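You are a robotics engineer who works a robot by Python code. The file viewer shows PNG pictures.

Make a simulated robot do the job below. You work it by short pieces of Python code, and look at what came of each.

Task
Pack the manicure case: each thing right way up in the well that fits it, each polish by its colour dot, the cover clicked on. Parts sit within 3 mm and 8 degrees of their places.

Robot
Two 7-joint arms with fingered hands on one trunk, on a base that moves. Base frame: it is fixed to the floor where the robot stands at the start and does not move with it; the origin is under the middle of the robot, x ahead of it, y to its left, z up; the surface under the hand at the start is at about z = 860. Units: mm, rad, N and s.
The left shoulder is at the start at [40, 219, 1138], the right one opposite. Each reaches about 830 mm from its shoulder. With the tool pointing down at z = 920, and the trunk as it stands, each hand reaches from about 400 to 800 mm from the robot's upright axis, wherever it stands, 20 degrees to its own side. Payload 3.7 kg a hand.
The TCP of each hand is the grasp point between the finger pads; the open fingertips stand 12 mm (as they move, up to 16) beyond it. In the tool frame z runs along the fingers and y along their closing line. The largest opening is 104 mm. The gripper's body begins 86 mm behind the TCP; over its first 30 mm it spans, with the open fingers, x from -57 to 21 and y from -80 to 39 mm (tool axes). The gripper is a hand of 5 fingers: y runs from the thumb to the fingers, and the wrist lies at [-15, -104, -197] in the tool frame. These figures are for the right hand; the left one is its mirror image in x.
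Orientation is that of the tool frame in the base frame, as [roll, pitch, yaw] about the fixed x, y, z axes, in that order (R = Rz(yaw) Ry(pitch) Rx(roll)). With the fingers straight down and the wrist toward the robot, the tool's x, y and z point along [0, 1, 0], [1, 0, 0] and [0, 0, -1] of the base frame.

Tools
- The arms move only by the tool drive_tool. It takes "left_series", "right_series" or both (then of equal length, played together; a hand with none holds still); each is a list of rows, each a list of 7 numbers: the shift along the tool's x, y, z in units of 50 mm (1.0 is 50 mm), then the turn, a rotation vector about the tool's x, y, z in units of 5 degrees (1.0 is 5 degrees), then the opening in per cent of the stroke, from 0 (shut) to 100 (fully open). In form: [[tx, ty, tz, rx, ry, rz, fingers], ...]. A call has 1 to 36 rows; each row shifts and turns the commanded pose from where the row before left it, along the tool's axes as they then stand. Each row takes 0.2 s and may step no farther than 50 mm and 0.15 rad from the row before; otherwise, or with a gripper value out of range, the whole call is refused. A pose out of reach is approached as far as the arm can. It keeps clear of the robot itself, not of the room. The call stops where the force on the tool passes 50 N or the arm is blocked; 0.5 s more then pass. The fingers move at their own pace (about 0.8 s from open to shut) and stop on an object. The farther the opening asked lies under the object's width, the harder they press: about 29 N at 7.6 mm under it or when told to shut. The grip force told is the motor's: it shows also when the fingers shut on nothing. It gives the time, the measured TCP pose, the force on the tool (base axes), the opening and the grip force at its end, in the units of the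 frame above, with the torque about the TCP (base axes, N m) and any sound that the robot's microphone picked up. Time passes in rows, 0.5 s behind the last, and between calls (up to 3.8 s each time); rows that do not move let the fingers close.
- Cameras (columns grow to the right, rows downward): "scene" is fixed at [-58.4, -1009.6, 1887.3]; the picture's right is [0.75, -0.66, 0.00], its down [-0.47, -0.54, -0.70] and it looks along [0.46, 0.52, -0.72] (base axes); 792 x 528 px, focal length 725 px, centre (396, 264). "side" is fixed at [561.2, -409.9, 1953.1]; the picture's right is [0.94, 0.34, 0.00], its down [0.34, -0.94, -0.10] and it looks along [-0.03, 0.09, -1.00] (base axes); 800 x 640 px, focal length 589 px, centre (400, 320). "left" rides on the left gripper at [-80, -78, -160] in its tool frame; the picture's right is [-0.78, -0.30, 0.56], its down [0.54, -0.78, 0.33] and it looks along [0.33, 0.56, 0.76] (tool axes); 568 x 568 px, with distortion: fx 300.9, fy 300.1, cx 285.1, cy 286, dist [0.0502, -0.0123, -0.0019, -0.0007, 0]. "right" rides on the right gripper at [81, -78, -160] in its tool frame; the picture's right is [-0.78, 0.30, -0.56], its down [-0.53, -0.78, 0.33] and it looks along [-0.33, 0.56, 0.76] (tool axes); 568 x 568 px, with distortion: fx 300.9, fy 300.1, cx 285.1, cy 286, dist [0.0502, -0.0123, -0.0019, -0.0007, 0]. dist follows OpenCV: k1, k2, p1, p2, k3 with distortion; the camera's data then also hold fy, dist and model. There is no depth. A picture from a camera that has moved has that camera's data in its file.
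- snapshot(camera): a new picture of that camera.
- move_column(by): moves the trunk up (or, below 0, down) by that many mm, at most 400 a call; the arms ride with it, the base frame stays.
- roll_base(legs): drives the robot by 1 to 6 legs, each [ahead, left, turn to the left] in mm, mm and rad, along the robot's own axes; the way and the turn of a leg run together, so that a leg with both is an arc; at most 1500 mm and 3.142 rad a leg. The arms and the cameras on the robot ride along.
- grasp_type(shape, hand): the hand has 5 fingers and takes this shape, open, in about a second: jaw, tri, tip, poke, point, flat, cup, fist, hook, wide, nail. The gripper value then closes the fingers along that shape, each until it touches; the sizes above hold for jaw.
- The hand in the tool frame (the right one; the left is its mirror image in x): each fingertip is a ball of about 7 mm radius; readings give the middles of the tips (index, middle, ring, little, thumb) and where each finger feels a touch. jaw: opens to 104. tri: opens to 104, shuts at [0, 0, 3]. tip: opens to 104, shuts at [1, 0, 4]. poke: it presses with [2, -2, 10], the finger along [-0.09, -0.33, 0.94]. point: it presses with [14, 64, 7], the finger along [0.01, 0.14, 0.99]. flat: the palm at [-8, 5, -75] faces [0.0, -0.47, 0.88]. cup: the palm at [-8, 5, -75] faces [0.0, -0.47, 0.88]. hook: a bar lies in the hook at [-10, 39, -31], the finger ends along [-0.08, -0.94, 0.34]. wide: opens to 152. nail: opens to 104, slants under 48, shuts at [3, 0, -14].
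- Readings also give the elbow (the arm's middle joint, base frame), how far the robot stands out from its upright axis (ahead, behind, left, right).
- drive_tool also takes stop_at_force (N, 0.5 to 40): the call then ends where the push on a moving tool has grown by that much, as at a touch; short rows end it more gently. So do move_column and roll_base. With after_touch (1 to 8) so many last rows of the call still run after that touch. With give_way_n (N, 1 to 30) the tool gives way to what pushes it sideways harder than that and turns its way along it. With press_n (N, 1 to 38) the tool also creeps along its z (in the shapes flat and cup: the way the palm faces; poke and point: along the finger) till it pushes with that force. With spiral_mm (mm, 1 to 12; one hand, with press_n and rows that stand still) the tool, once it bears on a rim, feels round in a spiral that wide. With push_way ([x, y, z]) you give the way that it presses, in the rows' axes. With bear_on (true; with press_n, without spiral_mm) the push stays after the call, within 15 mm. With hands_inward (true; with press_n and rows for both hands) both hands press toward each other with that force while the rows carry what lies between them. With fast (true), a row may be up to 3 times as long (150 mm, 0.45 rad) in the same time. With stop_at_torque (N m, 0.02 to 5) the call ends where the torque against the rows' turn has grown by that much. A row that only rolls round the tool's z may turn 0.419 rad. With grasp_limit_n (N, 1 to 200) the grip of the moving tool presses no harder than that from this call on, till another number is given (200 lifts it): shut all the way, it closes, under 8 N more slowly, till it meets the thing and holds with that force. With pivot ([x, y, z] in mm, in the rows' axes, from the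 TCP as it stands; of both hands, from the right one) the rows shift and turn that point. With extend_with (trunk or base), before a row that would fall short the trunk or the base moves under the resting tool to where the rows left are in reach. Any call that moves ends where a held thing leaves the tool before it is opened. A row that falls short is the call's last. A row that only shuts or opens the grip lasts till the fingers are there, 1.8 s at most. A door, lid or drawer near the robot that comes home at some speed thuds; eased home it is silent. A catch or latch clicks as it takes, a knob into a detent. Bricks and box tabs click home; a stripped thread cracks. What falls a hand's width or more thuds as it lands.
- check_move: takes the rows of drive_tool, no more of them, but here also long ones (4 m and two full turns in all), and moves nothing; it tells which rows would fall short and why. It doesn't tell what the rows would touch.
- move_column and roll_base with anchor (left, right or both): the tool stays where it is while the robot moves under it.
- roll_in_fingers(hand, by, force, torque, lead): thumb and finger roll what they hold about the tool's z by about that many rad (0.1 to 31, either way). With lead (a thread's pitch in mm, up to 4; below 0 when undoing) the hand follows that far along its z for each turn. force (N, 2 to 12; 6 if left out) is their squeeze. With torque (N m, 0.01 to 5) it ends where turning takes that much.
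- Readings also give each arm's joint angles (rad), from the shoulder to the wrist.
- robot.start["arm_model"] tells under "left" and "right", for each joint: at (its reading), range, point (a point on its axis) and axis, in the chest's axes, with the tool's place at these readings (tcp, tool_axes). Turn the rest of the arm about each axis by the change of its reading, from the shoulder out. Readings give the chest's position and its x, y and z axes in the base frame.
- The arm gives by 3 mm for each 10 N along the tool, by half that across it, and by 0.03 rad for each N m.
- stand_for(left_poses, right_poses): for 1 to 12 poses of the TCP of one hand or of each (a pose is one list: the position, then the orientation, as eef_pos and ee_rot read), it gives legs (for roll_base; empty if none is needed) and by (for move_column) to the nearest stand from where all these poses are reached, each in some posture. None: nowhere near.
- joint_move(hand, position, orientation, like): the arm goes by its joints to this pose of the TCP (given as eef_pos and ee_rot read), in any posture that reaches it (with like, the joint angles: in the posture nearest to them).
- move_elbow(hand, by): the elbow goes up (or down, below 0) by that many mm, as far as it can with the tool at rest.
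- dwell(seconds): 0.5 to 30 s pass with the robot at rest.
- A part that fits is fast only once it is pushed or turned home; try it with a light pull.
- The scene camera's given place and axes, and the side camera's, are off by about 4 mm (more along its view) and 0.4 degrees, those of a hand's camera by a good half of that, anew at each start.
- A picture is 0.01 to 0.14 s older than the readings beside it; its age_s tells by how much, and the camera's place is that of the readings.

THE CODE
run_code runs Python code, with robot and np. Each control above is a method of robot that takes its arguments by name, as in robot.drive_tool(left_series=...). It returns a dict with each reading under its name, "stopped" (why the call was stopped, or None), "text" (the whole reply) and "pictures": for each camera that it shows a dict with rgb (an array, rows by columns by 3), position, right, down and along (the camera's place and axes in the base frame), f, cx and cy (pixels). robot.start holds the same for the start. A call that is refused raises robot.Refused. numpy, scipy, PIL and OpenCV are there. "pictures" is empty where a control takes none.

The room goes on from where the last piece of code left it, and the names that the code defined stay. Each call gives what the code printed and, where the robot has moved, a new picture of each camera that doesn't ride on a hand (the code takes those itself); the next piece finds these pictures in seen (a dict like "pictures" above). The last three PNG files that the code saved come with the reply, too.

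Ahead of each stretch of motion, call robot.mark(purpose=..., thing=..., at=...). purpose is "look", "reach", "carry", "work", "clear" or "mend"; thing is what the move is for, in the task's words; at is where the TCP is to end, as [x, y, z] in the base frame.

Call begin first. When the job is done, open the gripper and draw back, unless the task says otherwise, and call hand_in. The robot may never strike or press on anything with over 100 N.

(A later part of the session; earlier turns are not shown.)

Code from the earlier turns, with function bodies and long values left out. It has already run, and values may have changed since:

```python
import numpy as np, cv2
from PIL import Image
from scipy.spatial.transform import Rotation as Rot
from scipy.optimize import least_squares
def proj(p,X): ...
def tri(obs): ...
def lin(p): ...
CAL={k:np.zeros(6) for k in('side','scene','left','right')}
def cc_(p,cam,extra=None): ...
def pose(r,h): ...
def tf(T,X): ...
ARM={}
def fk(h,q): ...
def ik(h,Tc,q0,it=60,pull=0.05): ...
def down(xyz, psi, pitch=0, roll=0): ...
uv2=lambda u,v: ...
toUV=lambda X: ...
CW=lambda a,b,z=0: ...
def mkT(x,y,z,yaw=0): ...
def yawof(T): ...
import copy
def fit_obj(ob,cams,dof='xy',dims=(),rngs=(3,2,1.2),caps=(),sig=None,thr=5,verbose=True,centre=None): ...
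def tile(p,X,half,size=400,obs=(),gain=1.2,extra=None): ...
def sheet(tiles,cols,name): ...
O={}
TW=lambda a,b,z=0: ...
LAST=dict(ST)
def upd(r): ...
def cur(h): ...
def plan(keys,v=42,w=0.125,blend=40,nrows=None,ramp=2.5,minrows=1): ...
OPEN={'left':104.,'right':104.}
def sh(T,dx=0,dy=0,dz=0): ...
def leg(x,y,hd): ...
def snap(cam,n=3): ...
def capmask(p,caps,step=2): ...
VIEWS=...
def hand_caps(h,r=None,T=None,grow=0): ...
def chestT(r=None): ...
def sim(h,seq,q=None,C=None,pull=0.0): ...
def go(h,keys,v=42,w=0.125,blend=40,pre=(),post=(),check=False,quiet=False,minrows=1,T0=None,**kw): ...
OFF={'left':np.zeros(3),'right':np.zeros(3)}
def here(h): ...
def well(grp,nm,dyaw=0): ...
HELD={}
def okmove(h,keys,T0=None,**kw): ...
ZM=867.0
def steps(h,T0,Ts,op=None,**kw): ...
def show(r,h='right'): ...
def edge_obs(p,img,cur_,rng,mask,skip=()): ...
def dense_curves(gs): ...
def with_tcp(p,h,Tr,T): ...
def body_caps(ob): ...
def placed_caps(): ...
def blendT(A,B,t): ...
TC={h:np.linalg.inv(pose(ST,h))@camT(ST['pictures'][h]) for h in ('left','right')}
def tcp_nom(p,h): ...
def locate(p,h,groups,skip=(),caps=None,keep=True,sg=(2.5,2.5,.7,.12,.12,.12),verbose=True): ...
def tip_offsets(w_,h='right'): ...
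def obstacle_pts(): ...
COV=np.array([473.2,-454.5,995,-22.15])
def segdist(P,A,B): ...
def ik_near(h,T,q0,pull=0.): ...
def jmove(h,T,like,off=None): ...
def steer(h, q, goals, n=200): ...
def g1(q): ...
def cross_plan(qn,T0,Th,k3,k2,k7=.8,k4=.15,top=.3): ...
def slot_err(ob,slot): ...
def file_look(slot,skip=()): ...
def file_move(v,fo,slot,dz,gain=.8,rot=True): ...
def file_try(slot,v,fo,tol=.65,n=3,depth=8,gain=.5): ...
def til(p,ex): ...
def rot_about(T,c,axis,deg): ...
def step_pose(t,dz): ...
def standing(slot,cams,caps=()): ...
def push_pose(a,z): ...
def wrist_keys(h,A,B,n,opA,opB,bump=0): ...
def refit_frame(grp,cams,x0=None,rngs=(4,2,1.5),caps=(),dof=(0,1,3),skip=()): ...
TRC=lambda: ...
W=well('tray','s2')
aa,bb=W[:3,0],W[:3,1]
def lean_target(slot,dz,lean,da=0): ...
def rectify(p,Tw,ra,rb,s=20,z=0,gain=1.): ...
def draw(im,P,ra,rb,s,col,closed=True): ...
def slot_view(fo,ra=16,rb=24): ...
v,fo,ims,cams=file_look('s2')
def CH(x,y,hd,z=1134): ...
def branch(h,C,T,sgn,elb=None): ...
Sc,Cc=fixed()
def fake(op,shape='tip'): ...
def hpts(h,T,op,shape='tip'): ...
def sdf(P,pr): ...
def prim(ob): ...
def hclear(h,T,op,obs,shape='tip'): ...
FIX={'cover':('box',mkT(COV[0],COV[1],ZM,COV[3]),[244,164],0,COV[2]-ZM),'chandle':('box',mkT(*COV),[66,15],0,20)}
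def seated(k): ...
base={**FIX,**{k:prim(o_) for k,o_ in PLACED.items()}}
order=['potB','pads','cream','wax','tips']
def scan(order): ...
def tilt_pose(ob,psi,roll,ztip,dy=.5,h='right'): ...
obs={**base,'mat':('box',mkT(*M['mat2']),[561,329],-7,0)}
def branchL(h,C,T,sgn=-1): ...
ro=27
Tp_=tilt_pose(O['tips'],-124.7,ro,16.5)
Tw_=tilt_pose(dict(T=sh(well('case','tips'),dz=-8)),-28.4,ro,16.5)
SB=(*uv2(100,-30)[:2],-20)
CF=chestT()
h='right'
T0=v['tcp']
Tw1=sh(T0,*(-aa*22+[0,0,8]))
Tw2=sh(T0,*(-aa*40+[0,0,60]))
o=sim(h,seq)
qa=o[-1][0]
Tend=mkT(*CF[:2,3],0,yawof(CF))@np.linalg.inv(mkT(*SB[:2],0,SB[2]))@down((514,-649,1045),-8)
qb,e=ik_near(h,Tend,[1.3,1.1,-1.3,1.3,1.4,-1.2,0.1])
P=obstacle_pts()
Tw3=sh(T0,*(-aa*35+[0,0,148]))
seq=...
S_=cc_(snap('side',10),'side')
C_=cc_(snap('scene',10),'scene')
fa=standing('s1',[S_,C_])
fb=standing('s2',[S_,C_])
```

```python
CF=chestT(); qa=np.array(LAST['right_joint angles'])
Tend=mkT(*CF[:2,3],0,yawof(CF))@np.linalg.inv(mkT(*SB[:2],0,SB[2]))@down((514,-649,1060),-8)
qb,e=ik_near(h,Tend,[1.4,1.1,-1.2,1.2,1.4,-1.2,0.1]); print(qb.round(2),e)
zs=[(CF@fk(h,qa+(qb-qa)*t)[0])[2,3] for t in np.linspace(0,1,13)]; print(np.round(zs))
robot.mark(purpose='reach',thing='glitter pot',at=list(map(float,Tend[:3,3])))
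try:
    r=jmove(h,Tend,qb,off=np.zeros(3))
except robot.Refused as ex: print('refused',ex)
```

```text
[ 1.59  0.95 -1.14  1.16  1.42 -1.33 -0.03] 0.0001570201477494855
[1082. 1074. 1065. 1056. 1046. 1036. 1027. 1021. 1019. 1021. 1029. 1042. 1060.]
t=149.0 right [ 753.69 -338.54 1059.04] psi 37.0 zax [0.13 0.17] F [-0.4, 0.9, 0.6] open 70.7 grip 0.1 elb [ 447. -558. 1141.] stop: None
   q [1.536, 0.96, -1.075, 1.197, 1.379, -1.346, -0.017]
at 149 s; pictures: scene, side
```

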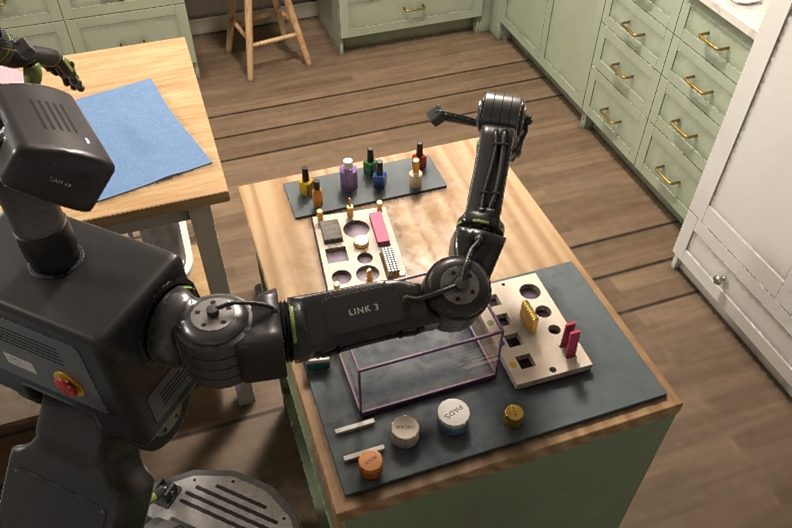

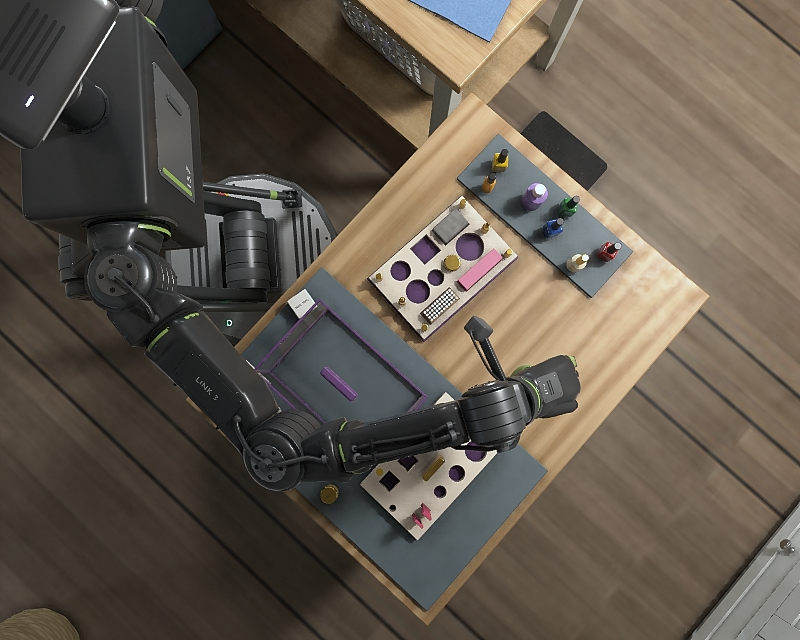

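```python
OFF['right']=np.zeros(3)
pB=snap('right',6); vB=locate(pB,'right',['case','mat1','table'],caps=placed_caps(),keep=False)
Image.fromarray(cv2.resize(np.clip(255*(pB['rgb']/255.)**(1/1.2),0,255).astype(np.uint8),None,fx=2,fy=2,interpolation=cv2.INTER_CUBIC)).save('rb.png')
print(cur('left')[:3,3],LAST['left_elbow'])
L=leg(*SB); print(L)
robot.mark(purpose='reach',thing='nail tips box',at=[594.,137.,1127.])
r=upd(robot.roll_base(legs=[L])); print(r['stopped'],LAST['robot x, y, heading'],SB); show(r,'right'); show(r,'left'); print(r['text'][:300])
```

```text
located: 179/186 pts, med 0.12 px; tcp [ 753.65 -337.31 1060.22] d [ 1.79 -0.09 -0.21 -0.04  0.03  0.07]
[ 237.2  275.8 1127.6] [-103.5, 289.7, 1164.5]
[56.6966911327802, 169.78641902664907, -0.7900658503988659]
None [80.8, -68.0, -0.338] (np.float64(81.27471475148391), np.float64(-65.5318299917294), -20)
t=151.6 right [ 518.25 -645.51 1061.32] psi -7.6 zax [ 0.2  -0.03] F [0.7, 0.1, -0.1] open 70.7 grip 0.0 elb [ 147. -587. 1139.] stop: None
t=151.6 left [ 581.2  154.6 1129.1] psi -19.5 zax [-0.16 -0.  ] F [-0.4, 0.2, -0.1] open 103.5 grip 0.1 elb [ 346.  408. 1166.] stop: None
clock: 151.6
left_eef_pos: [581.2, 154.6, 1129.1]
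left_ee_rot: [-3.139, 0.001, 1.231]
left_wrist_force: [-0.4, 0.2, -0.1]
left_moment: [0.01, 0.02, 0.01]
left_opening: 103.5
left_gripper_force: 0.1
left_shape: jaw
left_fingertips: [[-6.2, 57.9, 2.9], [11.9, 59.0, 3.8], [27.7, 60.4, 0.5], [43.1, 56.9
at 152 s; pictures: scene, side, rb.png
```

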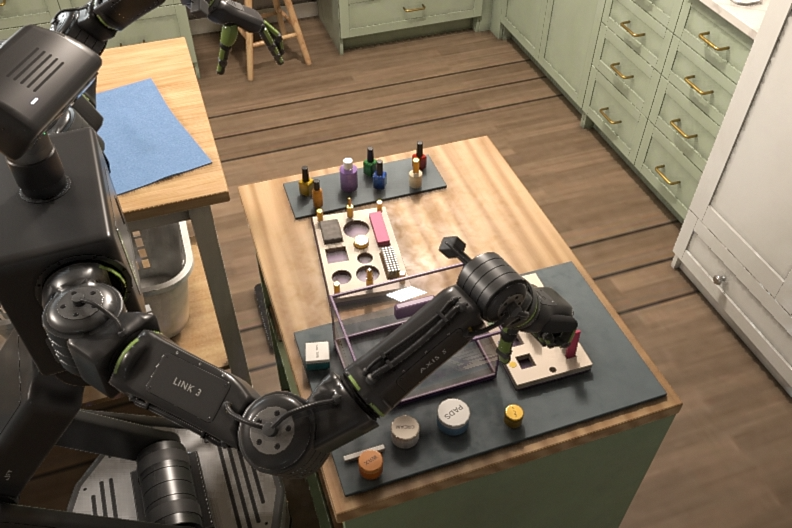

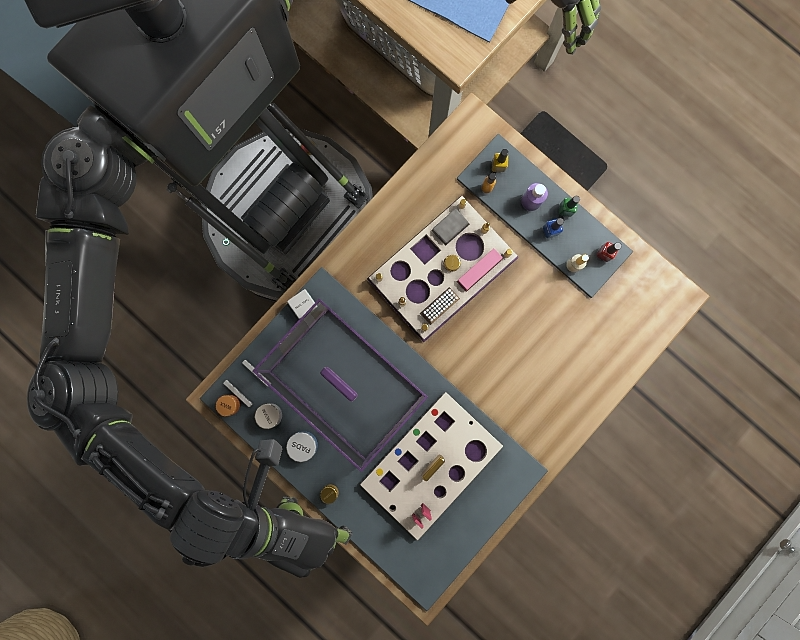

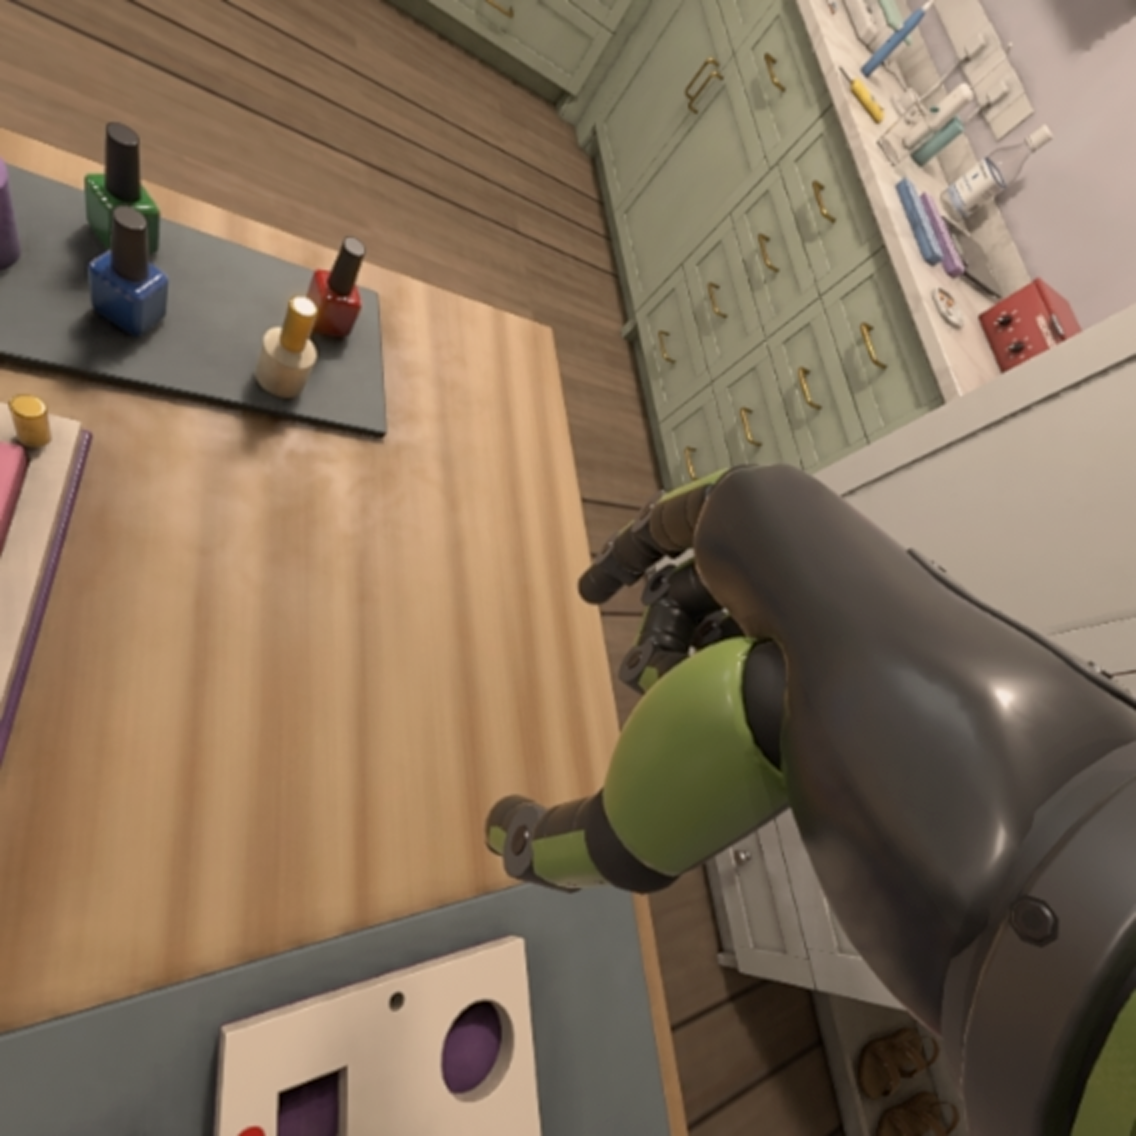

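```python
print({k:np.round(v_,3) for k,v_ in CAL.items()}); print({k:np.round(v_,4) for k,v_ in TC.items()})
pL1=snap('left',8); rL1=dict(LAST); pR1=snap('right',6)
up=lambda p,g=1.2:cv2.resize(np.clip(255*(p['rgb']/255.)**(1/g),0,255).astype(np.uint8),None,fx=1.7,fy=1.7,interpolation=cv2.INTER_CUBIC)
sheet([up(pL1),up(pR1)],2,'t.png')
print([(i,v_['cam']) for i,v_ in enumerate(VIEWS) if v_['cam']!='right'])
```

```text
{'side': array([ 0.63, -1.3 , -4.25, -0.08, -0.01, -0.12]), 'scene': array([-1.35, -0.11,  9.28,  0.38,  0.14, -0.33]), 'left': array([-1.35,  1.71, -1.3 , -0.07, -0.01,  0.09]), 'right': array([-1.56, -0.98, -0.05, -0.  , -0.07,  0.14])}
{'left': array([[  -0.77,    0.54,    0.34,  -79.44],
       [  -0.3 ,   -0.78,    0.56,  -79.07],
       [   0.56,    0.33,    0.76, -158.09],
       [   0.  ,    0.  ,    0.  ,    1.  ]]), 'right': array([[  -0.78,   -0.53,   -0.33,   80.24],
       [   0.3 ,   -0.78,    0.56,  -78.27],
       [  -0.56,    0.33,    0.76, -160.3 ],
       [   0.  ,    0.  ,    0.  ,    1.  ]])}
[(0, 'side'), (1, 'scene'), (2, 'left'), (4, 'left')]
at 152 s; pictures: t.png
```

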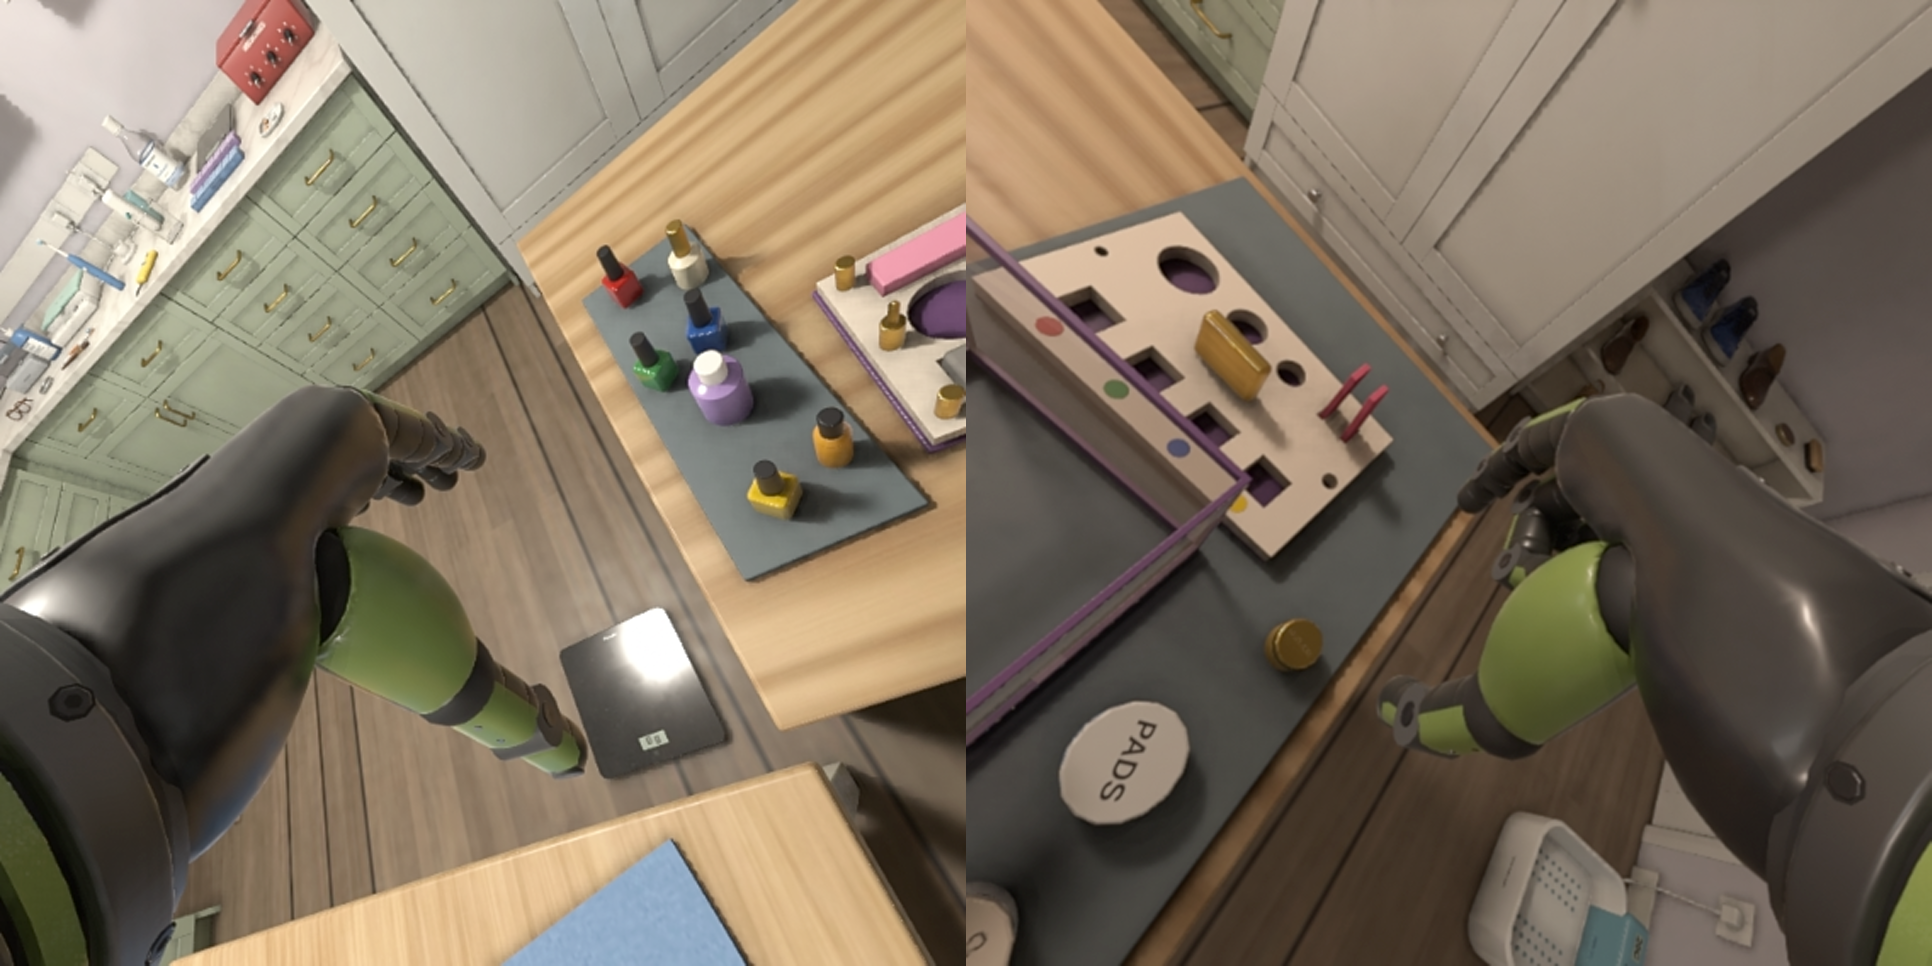

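```python
Mx=np.diag([-1.,1,1,1]); TC['left']=Mx@TC['right']@Mx
print('left reading vs picture pose',(np.linalg.inv(cur('left'))@tcp_nom(pL1,'left')).round(3))
print('other table corner',tri([(Sc,(459.5,90)),(Cc,(228,193))]))
LV=[]
def addL(p,groups,caps=(),skip=(),r=None):
    r=dict(r or LAST); Tr=tcp_nom(p,'left'); mask=capmask(cc_(p,'left'),hand_caps('left',r=r,T=Tr,grow=3)+list(caps),4)
    LV.append(dict(p=p,r=r,Tr=Tr,mask=mask,cur=dense_curves(groups),skip=skip,img=lin(p),x=.4*np.r_[pose(r,'left')[:3,3]-Tr[:3,3],np.degrees(Rot.from_matrix(pose(r,'left')[:3,:3]@Tr[:3,:3].T).as_rotvec())])); LV[-1]['xm']=LV[-1]['x'].copy()
def mkx(Tr,x):
    T=Tr.copy(); T[:3,3]+=x[:3]; T[:3,:3]=Rot.from_rotvec(np.radians(x[3:])).as_matrix()@Tr[:3,:3]; return T
def calL(rngs=(5,3,2,1.5)):
    n=len(LV); z=np.r_[CAL['left'],np.concatenate([w['x'] for w in LV])]
    def cams(z):
        CAL['left']=z[:6].copy(); return [with_tcp(w['p'],'left',w['Tr'],mkx(w['Tr'],z[6+6*i:12+6*i])) for i,w in enumerate(LV)]
    for rng in rngs:
        ob=[edge_obs(c,w['img'],w['cur'],rng,w['mask'],w['skip']) for c,w in zip(cams(z),LV)]
        def res(z,raw=False):
            rs=[((proj(c,X)-q)*nn).sum(1) for c,(X,q,nn) in zip(cams(z),ob)]
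            if raw: return rs
            r=np.concatenate(rs)/max(.3,rng/6)
            return np.r_[np.sign(r)*np.sqrt(np.log1p(r*r))*.4,z[:6]/np.array([2.5,2.5,2.5,.25,.25,.25]),np.concatenate([(z[6+6*i:12+6*i]-w['xm'])/np.array([.8,.8,.7,.1,.1,.1]) for i,w in enumerate(LV)])]
        s=least_squares(res,z,max_nfev=20); z=s.x
    rs=res(z,True); cams(z)
    for i,w in enumerate(LV): w['x']=z[6+6*i:12+6*i]
    print('CAL left',z[:6].round(2),'sd',np.sqrt(np.diag(np.linalg.inv(s.jac.T@s.jac)))[:6].round(2),[(len(a),round(float(np.median(np.abs(a))),2)) for a in rs],[w['x'][:3].round(1).tolist() for w in LV])
BOT0={'yellow':(602.5,30.5),'oil':(596.5,-17.5),'rem':(683.5,-14),'green':(750.5,-7.5),'blue':(736.5,-55.5),'top':(798.5,-102.5),'red':(846.5,-62.5)}
bcaps=lambda ex=():[(np.array([*xy,875.]),np.array([*xy,925.]),24 if k=='rem' else 19) for k,xy in BOT0.items() if k not in ex]
addL(pL1,['case','mat1','table'],placed_caps()+bcaps(),r=rL1)
w=VIEWS[4]; 
if 'r' in w:
    rr=dict(w['r']); LV.append(dict(p=w['p'],r=rr,Tr=tcp_nom(w['p'],'left'),mask=w['mask'],cur=dense_curves([g_ for g_ in w['g'] if g_!='tray']),skip=w.get('skip',()),img=lin(w['p']),x=np.zeros(6),xm=np.zeros(6)))
w=VIEWS[2]; LV.append(dict(p=w['p'],r=None,Tr=tcp_nom(w['p'],'left'),mask=w.get('mask',np.ones((568,568),bool)),cur=dense_curves([g_ for g_ in w['g'] if g_!='tray']),skip=w.get('skip',()),img=lin(w['p']),x=np.zeros(6),xm=np.zeros(6)))
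calL()
print(tip_offsets(dict(p=pL1,r=rL1),'left'))
```

```text
left reading vs picture pose [[ 1.    0.    0.    0.21]
 [-0.    1.    0.    0.07]
 [-0.   -0.    1.    0.84]
 [ 0.    0.    0.    1.  ]]
other table corner (array([481.44, 156.92, 851.24]), [array([-0.3, -0.7]), array([0.6, 0.2])])
CAL left [-1.22  2.58 -0.75 -0.08 -0.11  0.17] sd [0.79 0.74 0.63 0.08 0.09 0.08] [(284, 0.11), (648, 0.09)] [[0.5, 0.1, -0.6], [-0.7, -0.1, 1.0]]
[array([ 0.  ,  1.72, -0.15,  6.61]), array([ 1.  ,  0.34, -0.91,  6.63])]
at 152 s; pictures: none, as the robot has not moved
```

```python
h='left'; OFF['left']=np.zeros(3)
tb=copy.deepcopy(O['tips']); tb.pop('obs',None); print(tb['parts'],tb['T'][:3,3])
RO=28
Tg=tilt_pose(tb,yawof(tb['T'])-180,RO,16.0); Th=Tg.copy(); Th[:3,3]-=Tg[:3,2]*42; print(Tg.round(2))
T0=here(h)
Tpre=Tg.copy(); Tpre[:3,3]-=Tg[:3,2]*100; Tpre[:3,3]+=uv2(0,25)[:3] if len(uv2(0,25))==3 else np.r_[uv2(0,25),0]
wk=wrist_keys(h,T0,Tpre,5,104,66,bump=25)
keys=wk+[(Th,58)]
seq=go(h,keys,v=45,w=.13,blend=30,check=2)
o=sim(h,seq)
for (T,op),a in list(zip(seq,o))[::2]+[(seq[-1],o[-1])]:
    print(toUV(T[:3,3]).round(),round(T[2,3]),a[0].round(2),'elb',toUV(a[2]).round(),a[2][2].round(),hclear(h,T,op,obs))
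print(uv2(0,25))
```

```text
[{'k': 'box', 'd': [np.float64(39.67982502527149), np.float64(39.70341724260964)], 'z': [np.float64(1.5812296507595767), np.float64(25.771174029664298)]}] [ 349.6 -345.7  867. ]
[[   0.73   -0.57    0.39  347.93]
 [  -0.5    -0.82   -0.27 -345.15]
 [   0.47    0.     -0.88  886.18]
 [   0.      0.      0.      1.  ]]
19 rows; elbow z [1166 1168 1172 1177 1182 1187 1192 1196 1199 1201 1200 1197 1193 1187 1179 1172 1154 1140 1135] err 0.0 margin [1.01 0.5  0.88 0.13 1.29 0.41 2.42] end elbow [ 496.31   34.08 1135.5 ]
every row is in reach
left fingertips at the last pose, as now bent (base frame): [[297.0, -379.0, 916.0], [309.0, -388.0, 923.0], [320.0, -397.0, 935.0], [325.0, -397.0, 959.0], [368.0, -285.0, 920.0]]
[480. 355.] 1128 [ 1.95  1.43 -1.29  2.04  1.55 -1.59  0.59] elb [172. 508.] 1167.0 (289.2, 'pinthin')
[482. 300.] 1122 [ 1.94  1.38 -1.29  2.15  1.57 -1.51  0.57] elb [189. 505.] 1172.0 (244.4, 'pinthin')
[482. 229.] 1113 [ 1.92  1.27 -1.3   2.26  1.56 -1.4   0.56] elb [221. 496.] 1182.0 (202.6, 'pinthin')
[478. 157.] 1100 [ 1.89  1.12 -1.31  2.33  1.51 -1.31  0.55] elb [264. 477.] 1193.0 (187.4, 'pinthin')
[468.  86.] 1081 [ 1.85  0.93 -1.34  2.38  1.42 -1.22  0.55] elb [314. 446.] 1200.0 (189.1, 'post+103+62')
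[455.  16.] 1058 [ 1.81  0.72 -1.39  2.38  1.29 -1.16  0.52] elb [363. 401.] 1201.0 (140.7, 'cover')
[439. -51.] 1029 [ 1.76  0.51 -1.46  2.34  1.17 -1.09  0.45] elb [405. 345.] 1193.0 (75.9, 'cover')
[ 419. -114.] 996 [ 1.7   0.31 -1.54  2.26  1.08 -1.02  0.32] elb [432. 285.] 1180.0 (61.7, 'cover')
[ 419. -168.] 950 [ 1.62  0.14 -1.64  2.11  0.99 -0.93  0.19] elb [445. 233.] 1154.0 (41.9, 'cover')
[ 433. -184.] 923 [ 1.57  0.09 -1.69  2.01  0.93 -0.88  0.16] elb [447. 219.] 1136.0 (27.8, 'cover')
[ 433. -184.] 923 [ 1.57  0.09 -1.69  2.01  0.93 -0.88  0.16] elb [447. 219.] 1136.0 (27.8, 'cover')
[ 9.44 23.15]
at 152 s; pictures: scene, side
```

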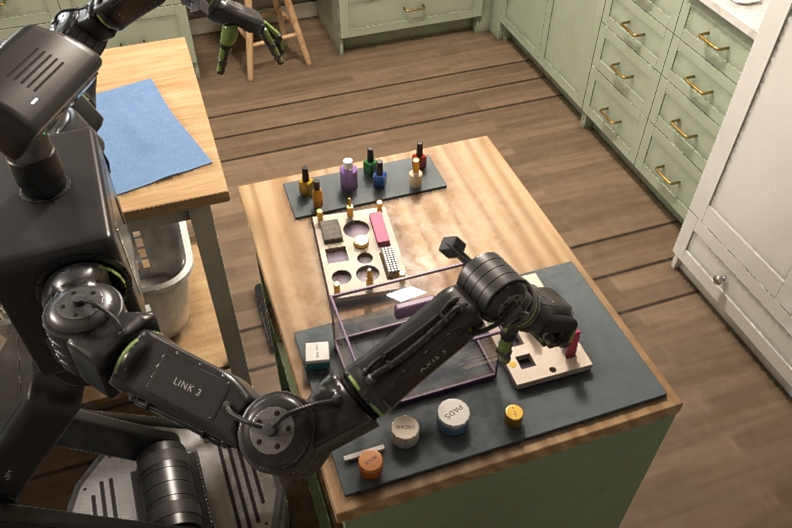

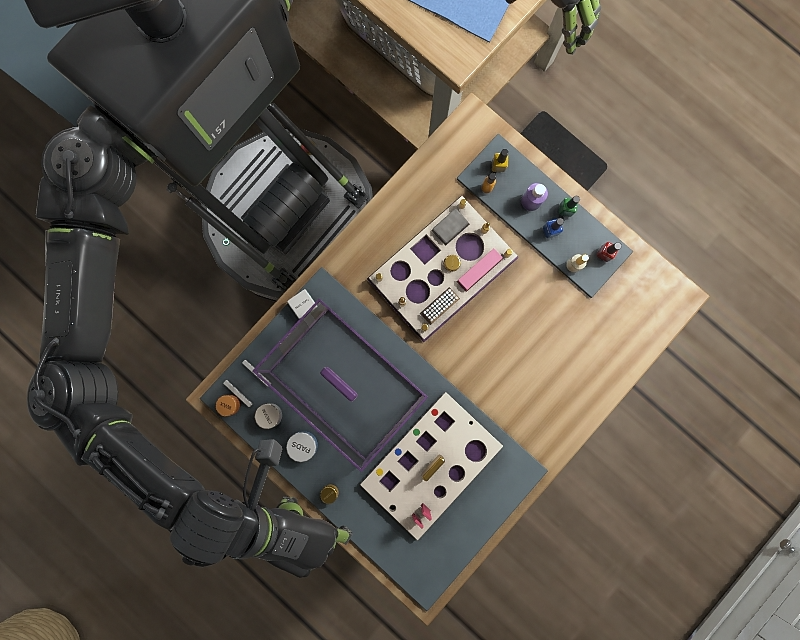

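```python
UU=np.r_[uv2(1,0),0]; VV=np.r_[uv2(0,1),0]
wk2=[(sh(T,*(UU*45*np.sin(np.pi*(i+1)/5))),o_) for i,(T,o_) in enumerate(wk)]
keys=wk2+[(Th,58)]
seq=go(h,keys,v=45,w=.13,blend=30,check=1); print(min(hclear(h,T,op,obs) for T,op in seq))
robot.mark(purpose='reach',thing='nail tips box',at=list(map(float,Tg[:3,3])))
r=upd(robot.grasp_type(shape='tip',hand='left')); OPEN['left']=104
if okmove(h,keys,v=45,w=.13,blend=30):
    r=go(h,keys,v=45,w=.13,blend=30)
    p=snap('left',6); Image.fromarray(up(p)).save('t.png'); print(LAST['left_fingertips'],LAST['left_joint angles'])
```

```text
19 rows; elbow z [1167 1170 1175 1180 1184 1188 1191 1193 1193 1193 1192 1189 1185 1180 1174 1167 1148 1135 1130] err 0.0 margin [1.02 0.5  0.89 0.25 1.31 0.42 2.42] end elbow [ 496.38   34.61 1130.66]
(27.8, 'cover')
t=158.1 left [ 331.2 -334.3  921.5] psi -124.9 zax [ 21.99 -15.34] F [0.4, 1.2, 0.5] open 58.0 grip 0.1 elb [ 498.   35. 1129.] stop: None
    rows 19 err [-0.51 -0.37 -1.76] [ 0.03  0.1  -0.17]
[[-0.4, 36.2, 4.0], [9.0, -4.2, -48.1], [24.8, -7.6, -55.1], [35.8, -7.4, -61.8], [0.5, -36.8, 3.2]] [1.56, 0.105, -1.665, 2.028, 0.939, -0.901, 0.15]
at 158 s; pictures: scene, side, t.png
```

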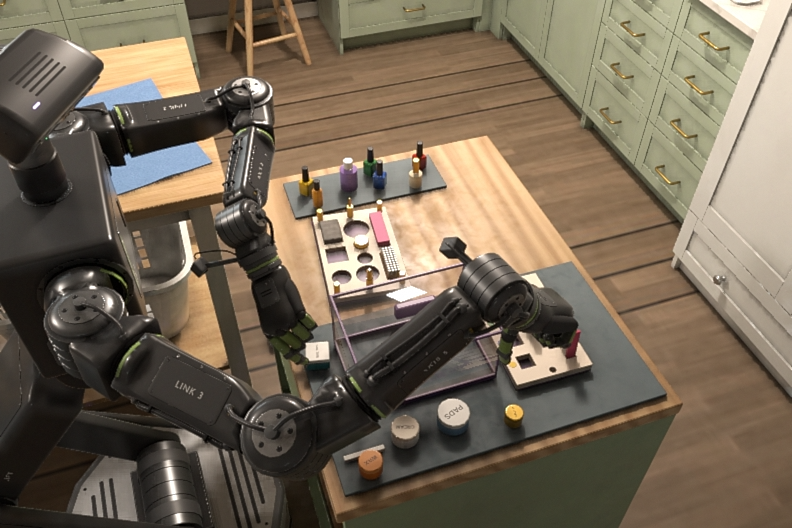

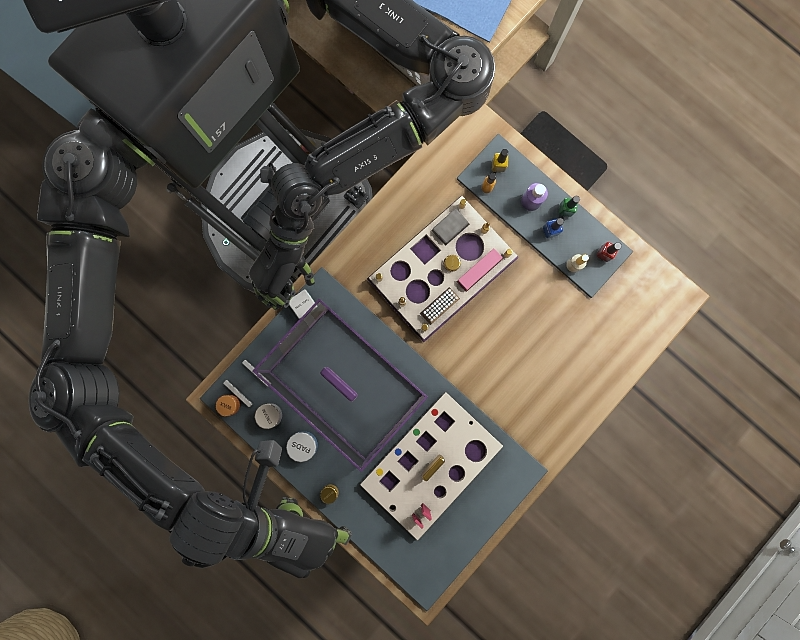

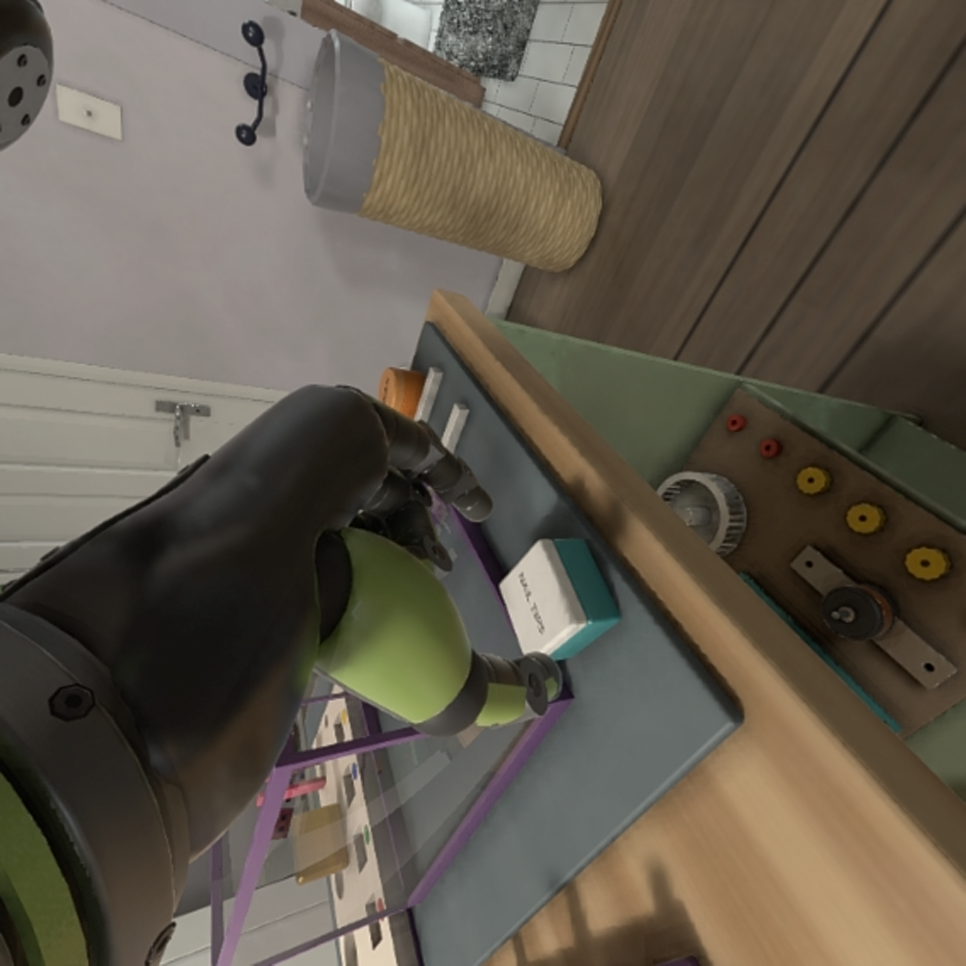

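```python
covcaps=lambda:[(tf(mkT(*COV),[sx*118,sy*78,-125]),tf(mkT(*COV),[sx*118,sy*78,0]),8) for sx in(-1,1) for sy in(-1,1)]
v=locate(p,'left',['mat2','table'],caps=body_caps(tb)+covcaps(),keep=False)
print('reading',cur('left')[:3,3],'picture',tcp_nom(p,'left')[:3,3])
tb2=dict(tb,name='tips',parts=[dict(k='box',d=[39.8,39.8],z=[0,25.5],r=[1.5],inner=0)])
hc=hand_caps('left',T=v['tcp'],grow=1)
a=fit_obj(tb2,[v['pc']],'xyw',caps=hc)
b=fit_obj(tb2,[v['pc'],Sc,Cc],'xyw',caps=hc,dims=[(0,'d',0),(0,'d',1),(0,'z',1)])
c=fit_obj(tb2,[Sc,Cc],'xyw',dims=[(0,'d',0),(0,'d',1),(0,'z',1)])
tips_=tf(v['tcp'],np.array(LAST['left_fingertips'])[[0,4]])
X=np.concatenate([c_[0] for c_ in dense_curves(['mat2','table']).values()])
sheet([tile(v['pc'],tb['T'][:3,3]+[0,0,20],90,900,[b],extra=np.r_[tips_,X],gain=1.3),tile(Cc,tb['T'][:3,3]+[0,0,12],25,900,[b])],2,'t.png')
print(tip_offsets(dict(p=p,r=LAST),'left'))
```

```text
located: 82/119 pts, med 0.25 px; tcp [ 329.4  -335.93  920.65] d [-0.91 -0.24 -0.3   0.07 -0.09  0.06]
reading [ 331.2 -334.3  921.5] picture [ 330.32 -335.68  920.95]
tips pos [ 350.03 -347.52  867.  ] yaw 55.2 tilt [0. 0.] d [ 0.43 -1.82 -0.12] dims [] sd [0.11 0.12 0.47] [(0, 49, 0.24)]
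tips pos [ 349.03 -346.04  867.  ] yaw 55.0 tilt [0. 0.] d [-0.57 -0.34 -0.29] dims [39.03 39.66 27.19] sd [0.1  0.11 0.33] [(0, 42, 0.09), (1, 47, 0.07), (2, 39, 0.15)]
tips pos [ 349.34 -345.94  867.  ] yaw 54.7 tilt [0. 0.] d [-0.26 -0.24 -0.66] dims [38.65 39.17 27.81] sd [0.13 0.14 0.49] [(0, 51, 0.15), (1, 57, 0.09)]
[array([ 0.  ,  2.4 , -1.46,  7.03])]
at 158 s; pictures: t.png
```

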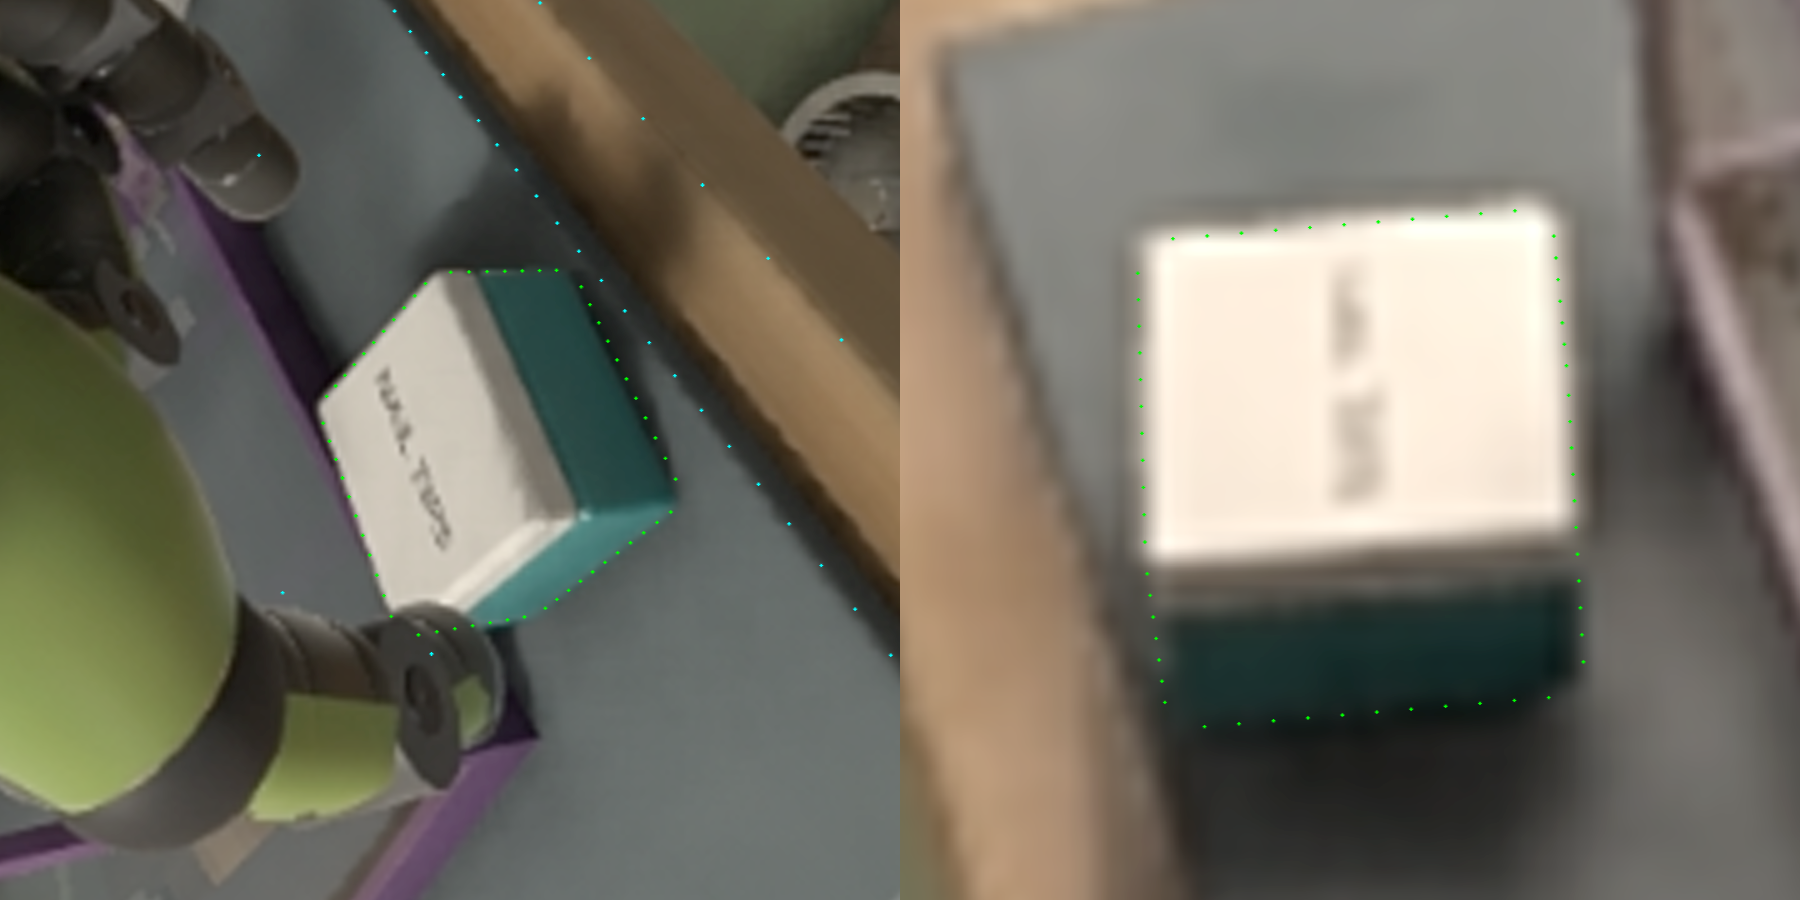

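```python
tt=[]
for w in VIEWS:
    if w['cam']=='right' and 'r' in w and w['r'].get('right_shape') in('tri','tip','jaw'):
        for a_ in tip_offsets(w): tt.append(np.r_[a_,w['r']['right_opening']])
tt=np.array(tt); 
for i in (0,1): print(i,len(tt[tt[:,0]==i]),tt[tt[:,0]==i].mean(0).round(2),tt[tt[:,0]==i].std(0).round(2))
print(tip_offsets(dict(p=pR1,r=LAST),'right'))
```

```text
0 9 [ 0.    0.14 -0.3   6.63 37.13] [ 0.    0.46  0.5   0.12 17.76]
1 11 [ 1.   -0.09  0.52  6.89 31.27] [ 0.    0.88  0.99  0.55 17.8 ]
[array([ 0.  , -0.16,  0.43,  6.11])]
at 158 s; pictures: none, as the robot has not moved
```

```python
LT=[]
def add_tips(p,r=None):
    r=r or LAST; Tn=tcp_nom(p,'left')
    for a_ in tip_offsets(dict(p=p,r=r),'left'):
        if a_[0]==1 and r['left_shape'] in('tip','nail'): continue
        c_=np.array(r['left_fingertips'][int(a_[0])]); LT.append((dict(p,rgb=None),tf(Tn,c_),proj(cc_(p,'left'),tf(Tn,c_+[a_[1],a_[2],0]))))
def calL(rngs=(5,3,2,1.5)):
    n=len(LV); z=np.r_[CAL['left'],np.concatenate([w['x'] for w in LV])]
    def cams(z):
        CAL['left']=z[:6].copy(); return [with_tcp(w['p'],'left',w['Tr'],mkx(w['Tr'],z[6+6*i:12+6*i])) for i,w in enumerate(LV)]
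    for rng in rngs:
        ob=[edge_obs(c,w['img'],w['cur'],rng,w['mask'],w['skip']) for c,w in zip(cams(z),LV)]
        def res(z,raw=False):
            rs=[((proj(c,X)-q)*nn).sum(1) for c,(X,q,nn) in zip(cams(z),ob)]
            rt=np.concatenate([(proj(cc_(p_,'left'),X)-q)*210/301/.7 for p_,X,q in LT])
            if raw: return rs,rt
            r=np.concatenate(rs)/max(.3,rng/6)
            return np.r_[np.sign(r)*np.sqrt(np.log1p(r*r))*.3,rt,z[:6]/np.array([2.5,2.5,2.5,.25,.25,.25]),np.concatenate([(z[6+6*i:12+6*i]-w['xm'])/np.array([.8,.8,.7,.1,.1,.1]) for i,w in enumerate(LV)])]
        s=least_squares(res,z,max_nfev=20); z=s.x
    rs,rt=res(z,True); cams(z)
    for i,w in enumerate(LV): w['x']=z[6+6*i:12+6*i]
    print('CAL left',z[:6].round(2),'sd',np.sqrt(np.diag(np.linalg.inv(s.jac.T@s.jac)))[:6].round(2),[(len(a),round(float(np.median(np.abs(a))),2)) for a in rs],[w['x'][:3].round(1).tolist() for w in LV],'tips',(rt*.7).round(1))
add_tips(pL1,rL1); add_tips(p); calL()
tb=dict(tb2,T=mkT(349.2,-345.95,ZM,55.),parts=[dict(k='box',d=[39.3,39.3],z=[0,27.2],r=[1.5],inner=0)]); O['tips']=tb
def locate_ob(p,h,ob,caps=(),sg=(1.5,1.5,.7,.12,.12,.12),dofs_=None):
    # TCP pose from one known thing in the picture
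    Tr=tcp_nom(p,h); Tl=cur(h); T=blendT(Tr,Tl,.4); pc=with_tcp(p,h,Tr,T)
    o=fit_obj(ob,[pc],'xyz',caps=hand_caps(h,T=T,grow=1)+list(caps),sig=[1.5,1.5,.6,1,1,1],rngs=(4,3,2,1.2),verbose=False)
    T=sh(T,*(ob['T'][:3,3]-o['T'][:3,3])); OFF[h]=T[:3,3]-Tl[:3,3]; print('  tcp by thing',T[:3,3],'off',OFF[h],'n',sum(len(a[2]) for a in o['obs']))
    return dict(p=p,tcp=T,pc=with_tcp(p,h,Tr,T))
v=locate_ob(p,'left',tb)
Tg=tilt_pose(tb,55-180,RO,17.0); print(hclear(h,Tg,53,obs),hclear(h,Tg,53,{'c':FIX['cover']}))
Ta=Tg.copy(); Ta[:3,3]-=Tg[:3,2]*2
r=go(h,[(Ta,53)],v=20,T0=v['tcp'],stop_at_force=6)
p=snap('left',5); v=locate_ob(p,'left',tb)
tips_=tf(v['tcp'],np.array(LAST['left_fingertips'])[[0,4]]); print('tips in box frame',tf(np.linalg.inv(tb['T']),tips_),tip_offsets(dict(p=p,r=LAST),'left'))
sheet([tile(v['pc'],tb['T'][:3,3]+[0,0,20],90,900,[tb],extra=tips_,gain=1.3)],1,'t.png')
```

```text
CAL left [-0.28  1.32 -1.15 -0.13 -0.18  0.21] sd [0.59 0.53 0.67 0.09 0.1  0.08] [(280, 0.1), (647, 0.1)] [[0.3, 0.9, -0.3], [-1.0, 0.5, 0.8]] tips [ 0.6  0.  -0.5  0.2  0.7 -1.3]
  tcp by thing [ 330.4  -335.38  921.48] off [-0.8  -1.08 -0.02] n 49
(8.2, 'mat') (9.0, 'c')
t=160.2 left [ 347.3  -344.58  890.68] psi -124.7 zax [ 22.08 -15.22] F [1.5, 0.2, -0.5] open 54.3 grip 0.2 elb [ 498.   36. 1107.] stop: None
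    rows 5 err [0.55 0.28 1.73] [0.12 0.03 0.26]
  tcp by thing [ 345.4  -342.6   891.46] off [-2.7   0.9   0.76] n 39
tips in box frame [[-33.22   3.1   21.29]
 [ 35.08   3.87  21.57]] [array([ 0.  ,  0.02, -0.09,  6.6 ])]
at 160 s; pictures: scene, side, t.png
```

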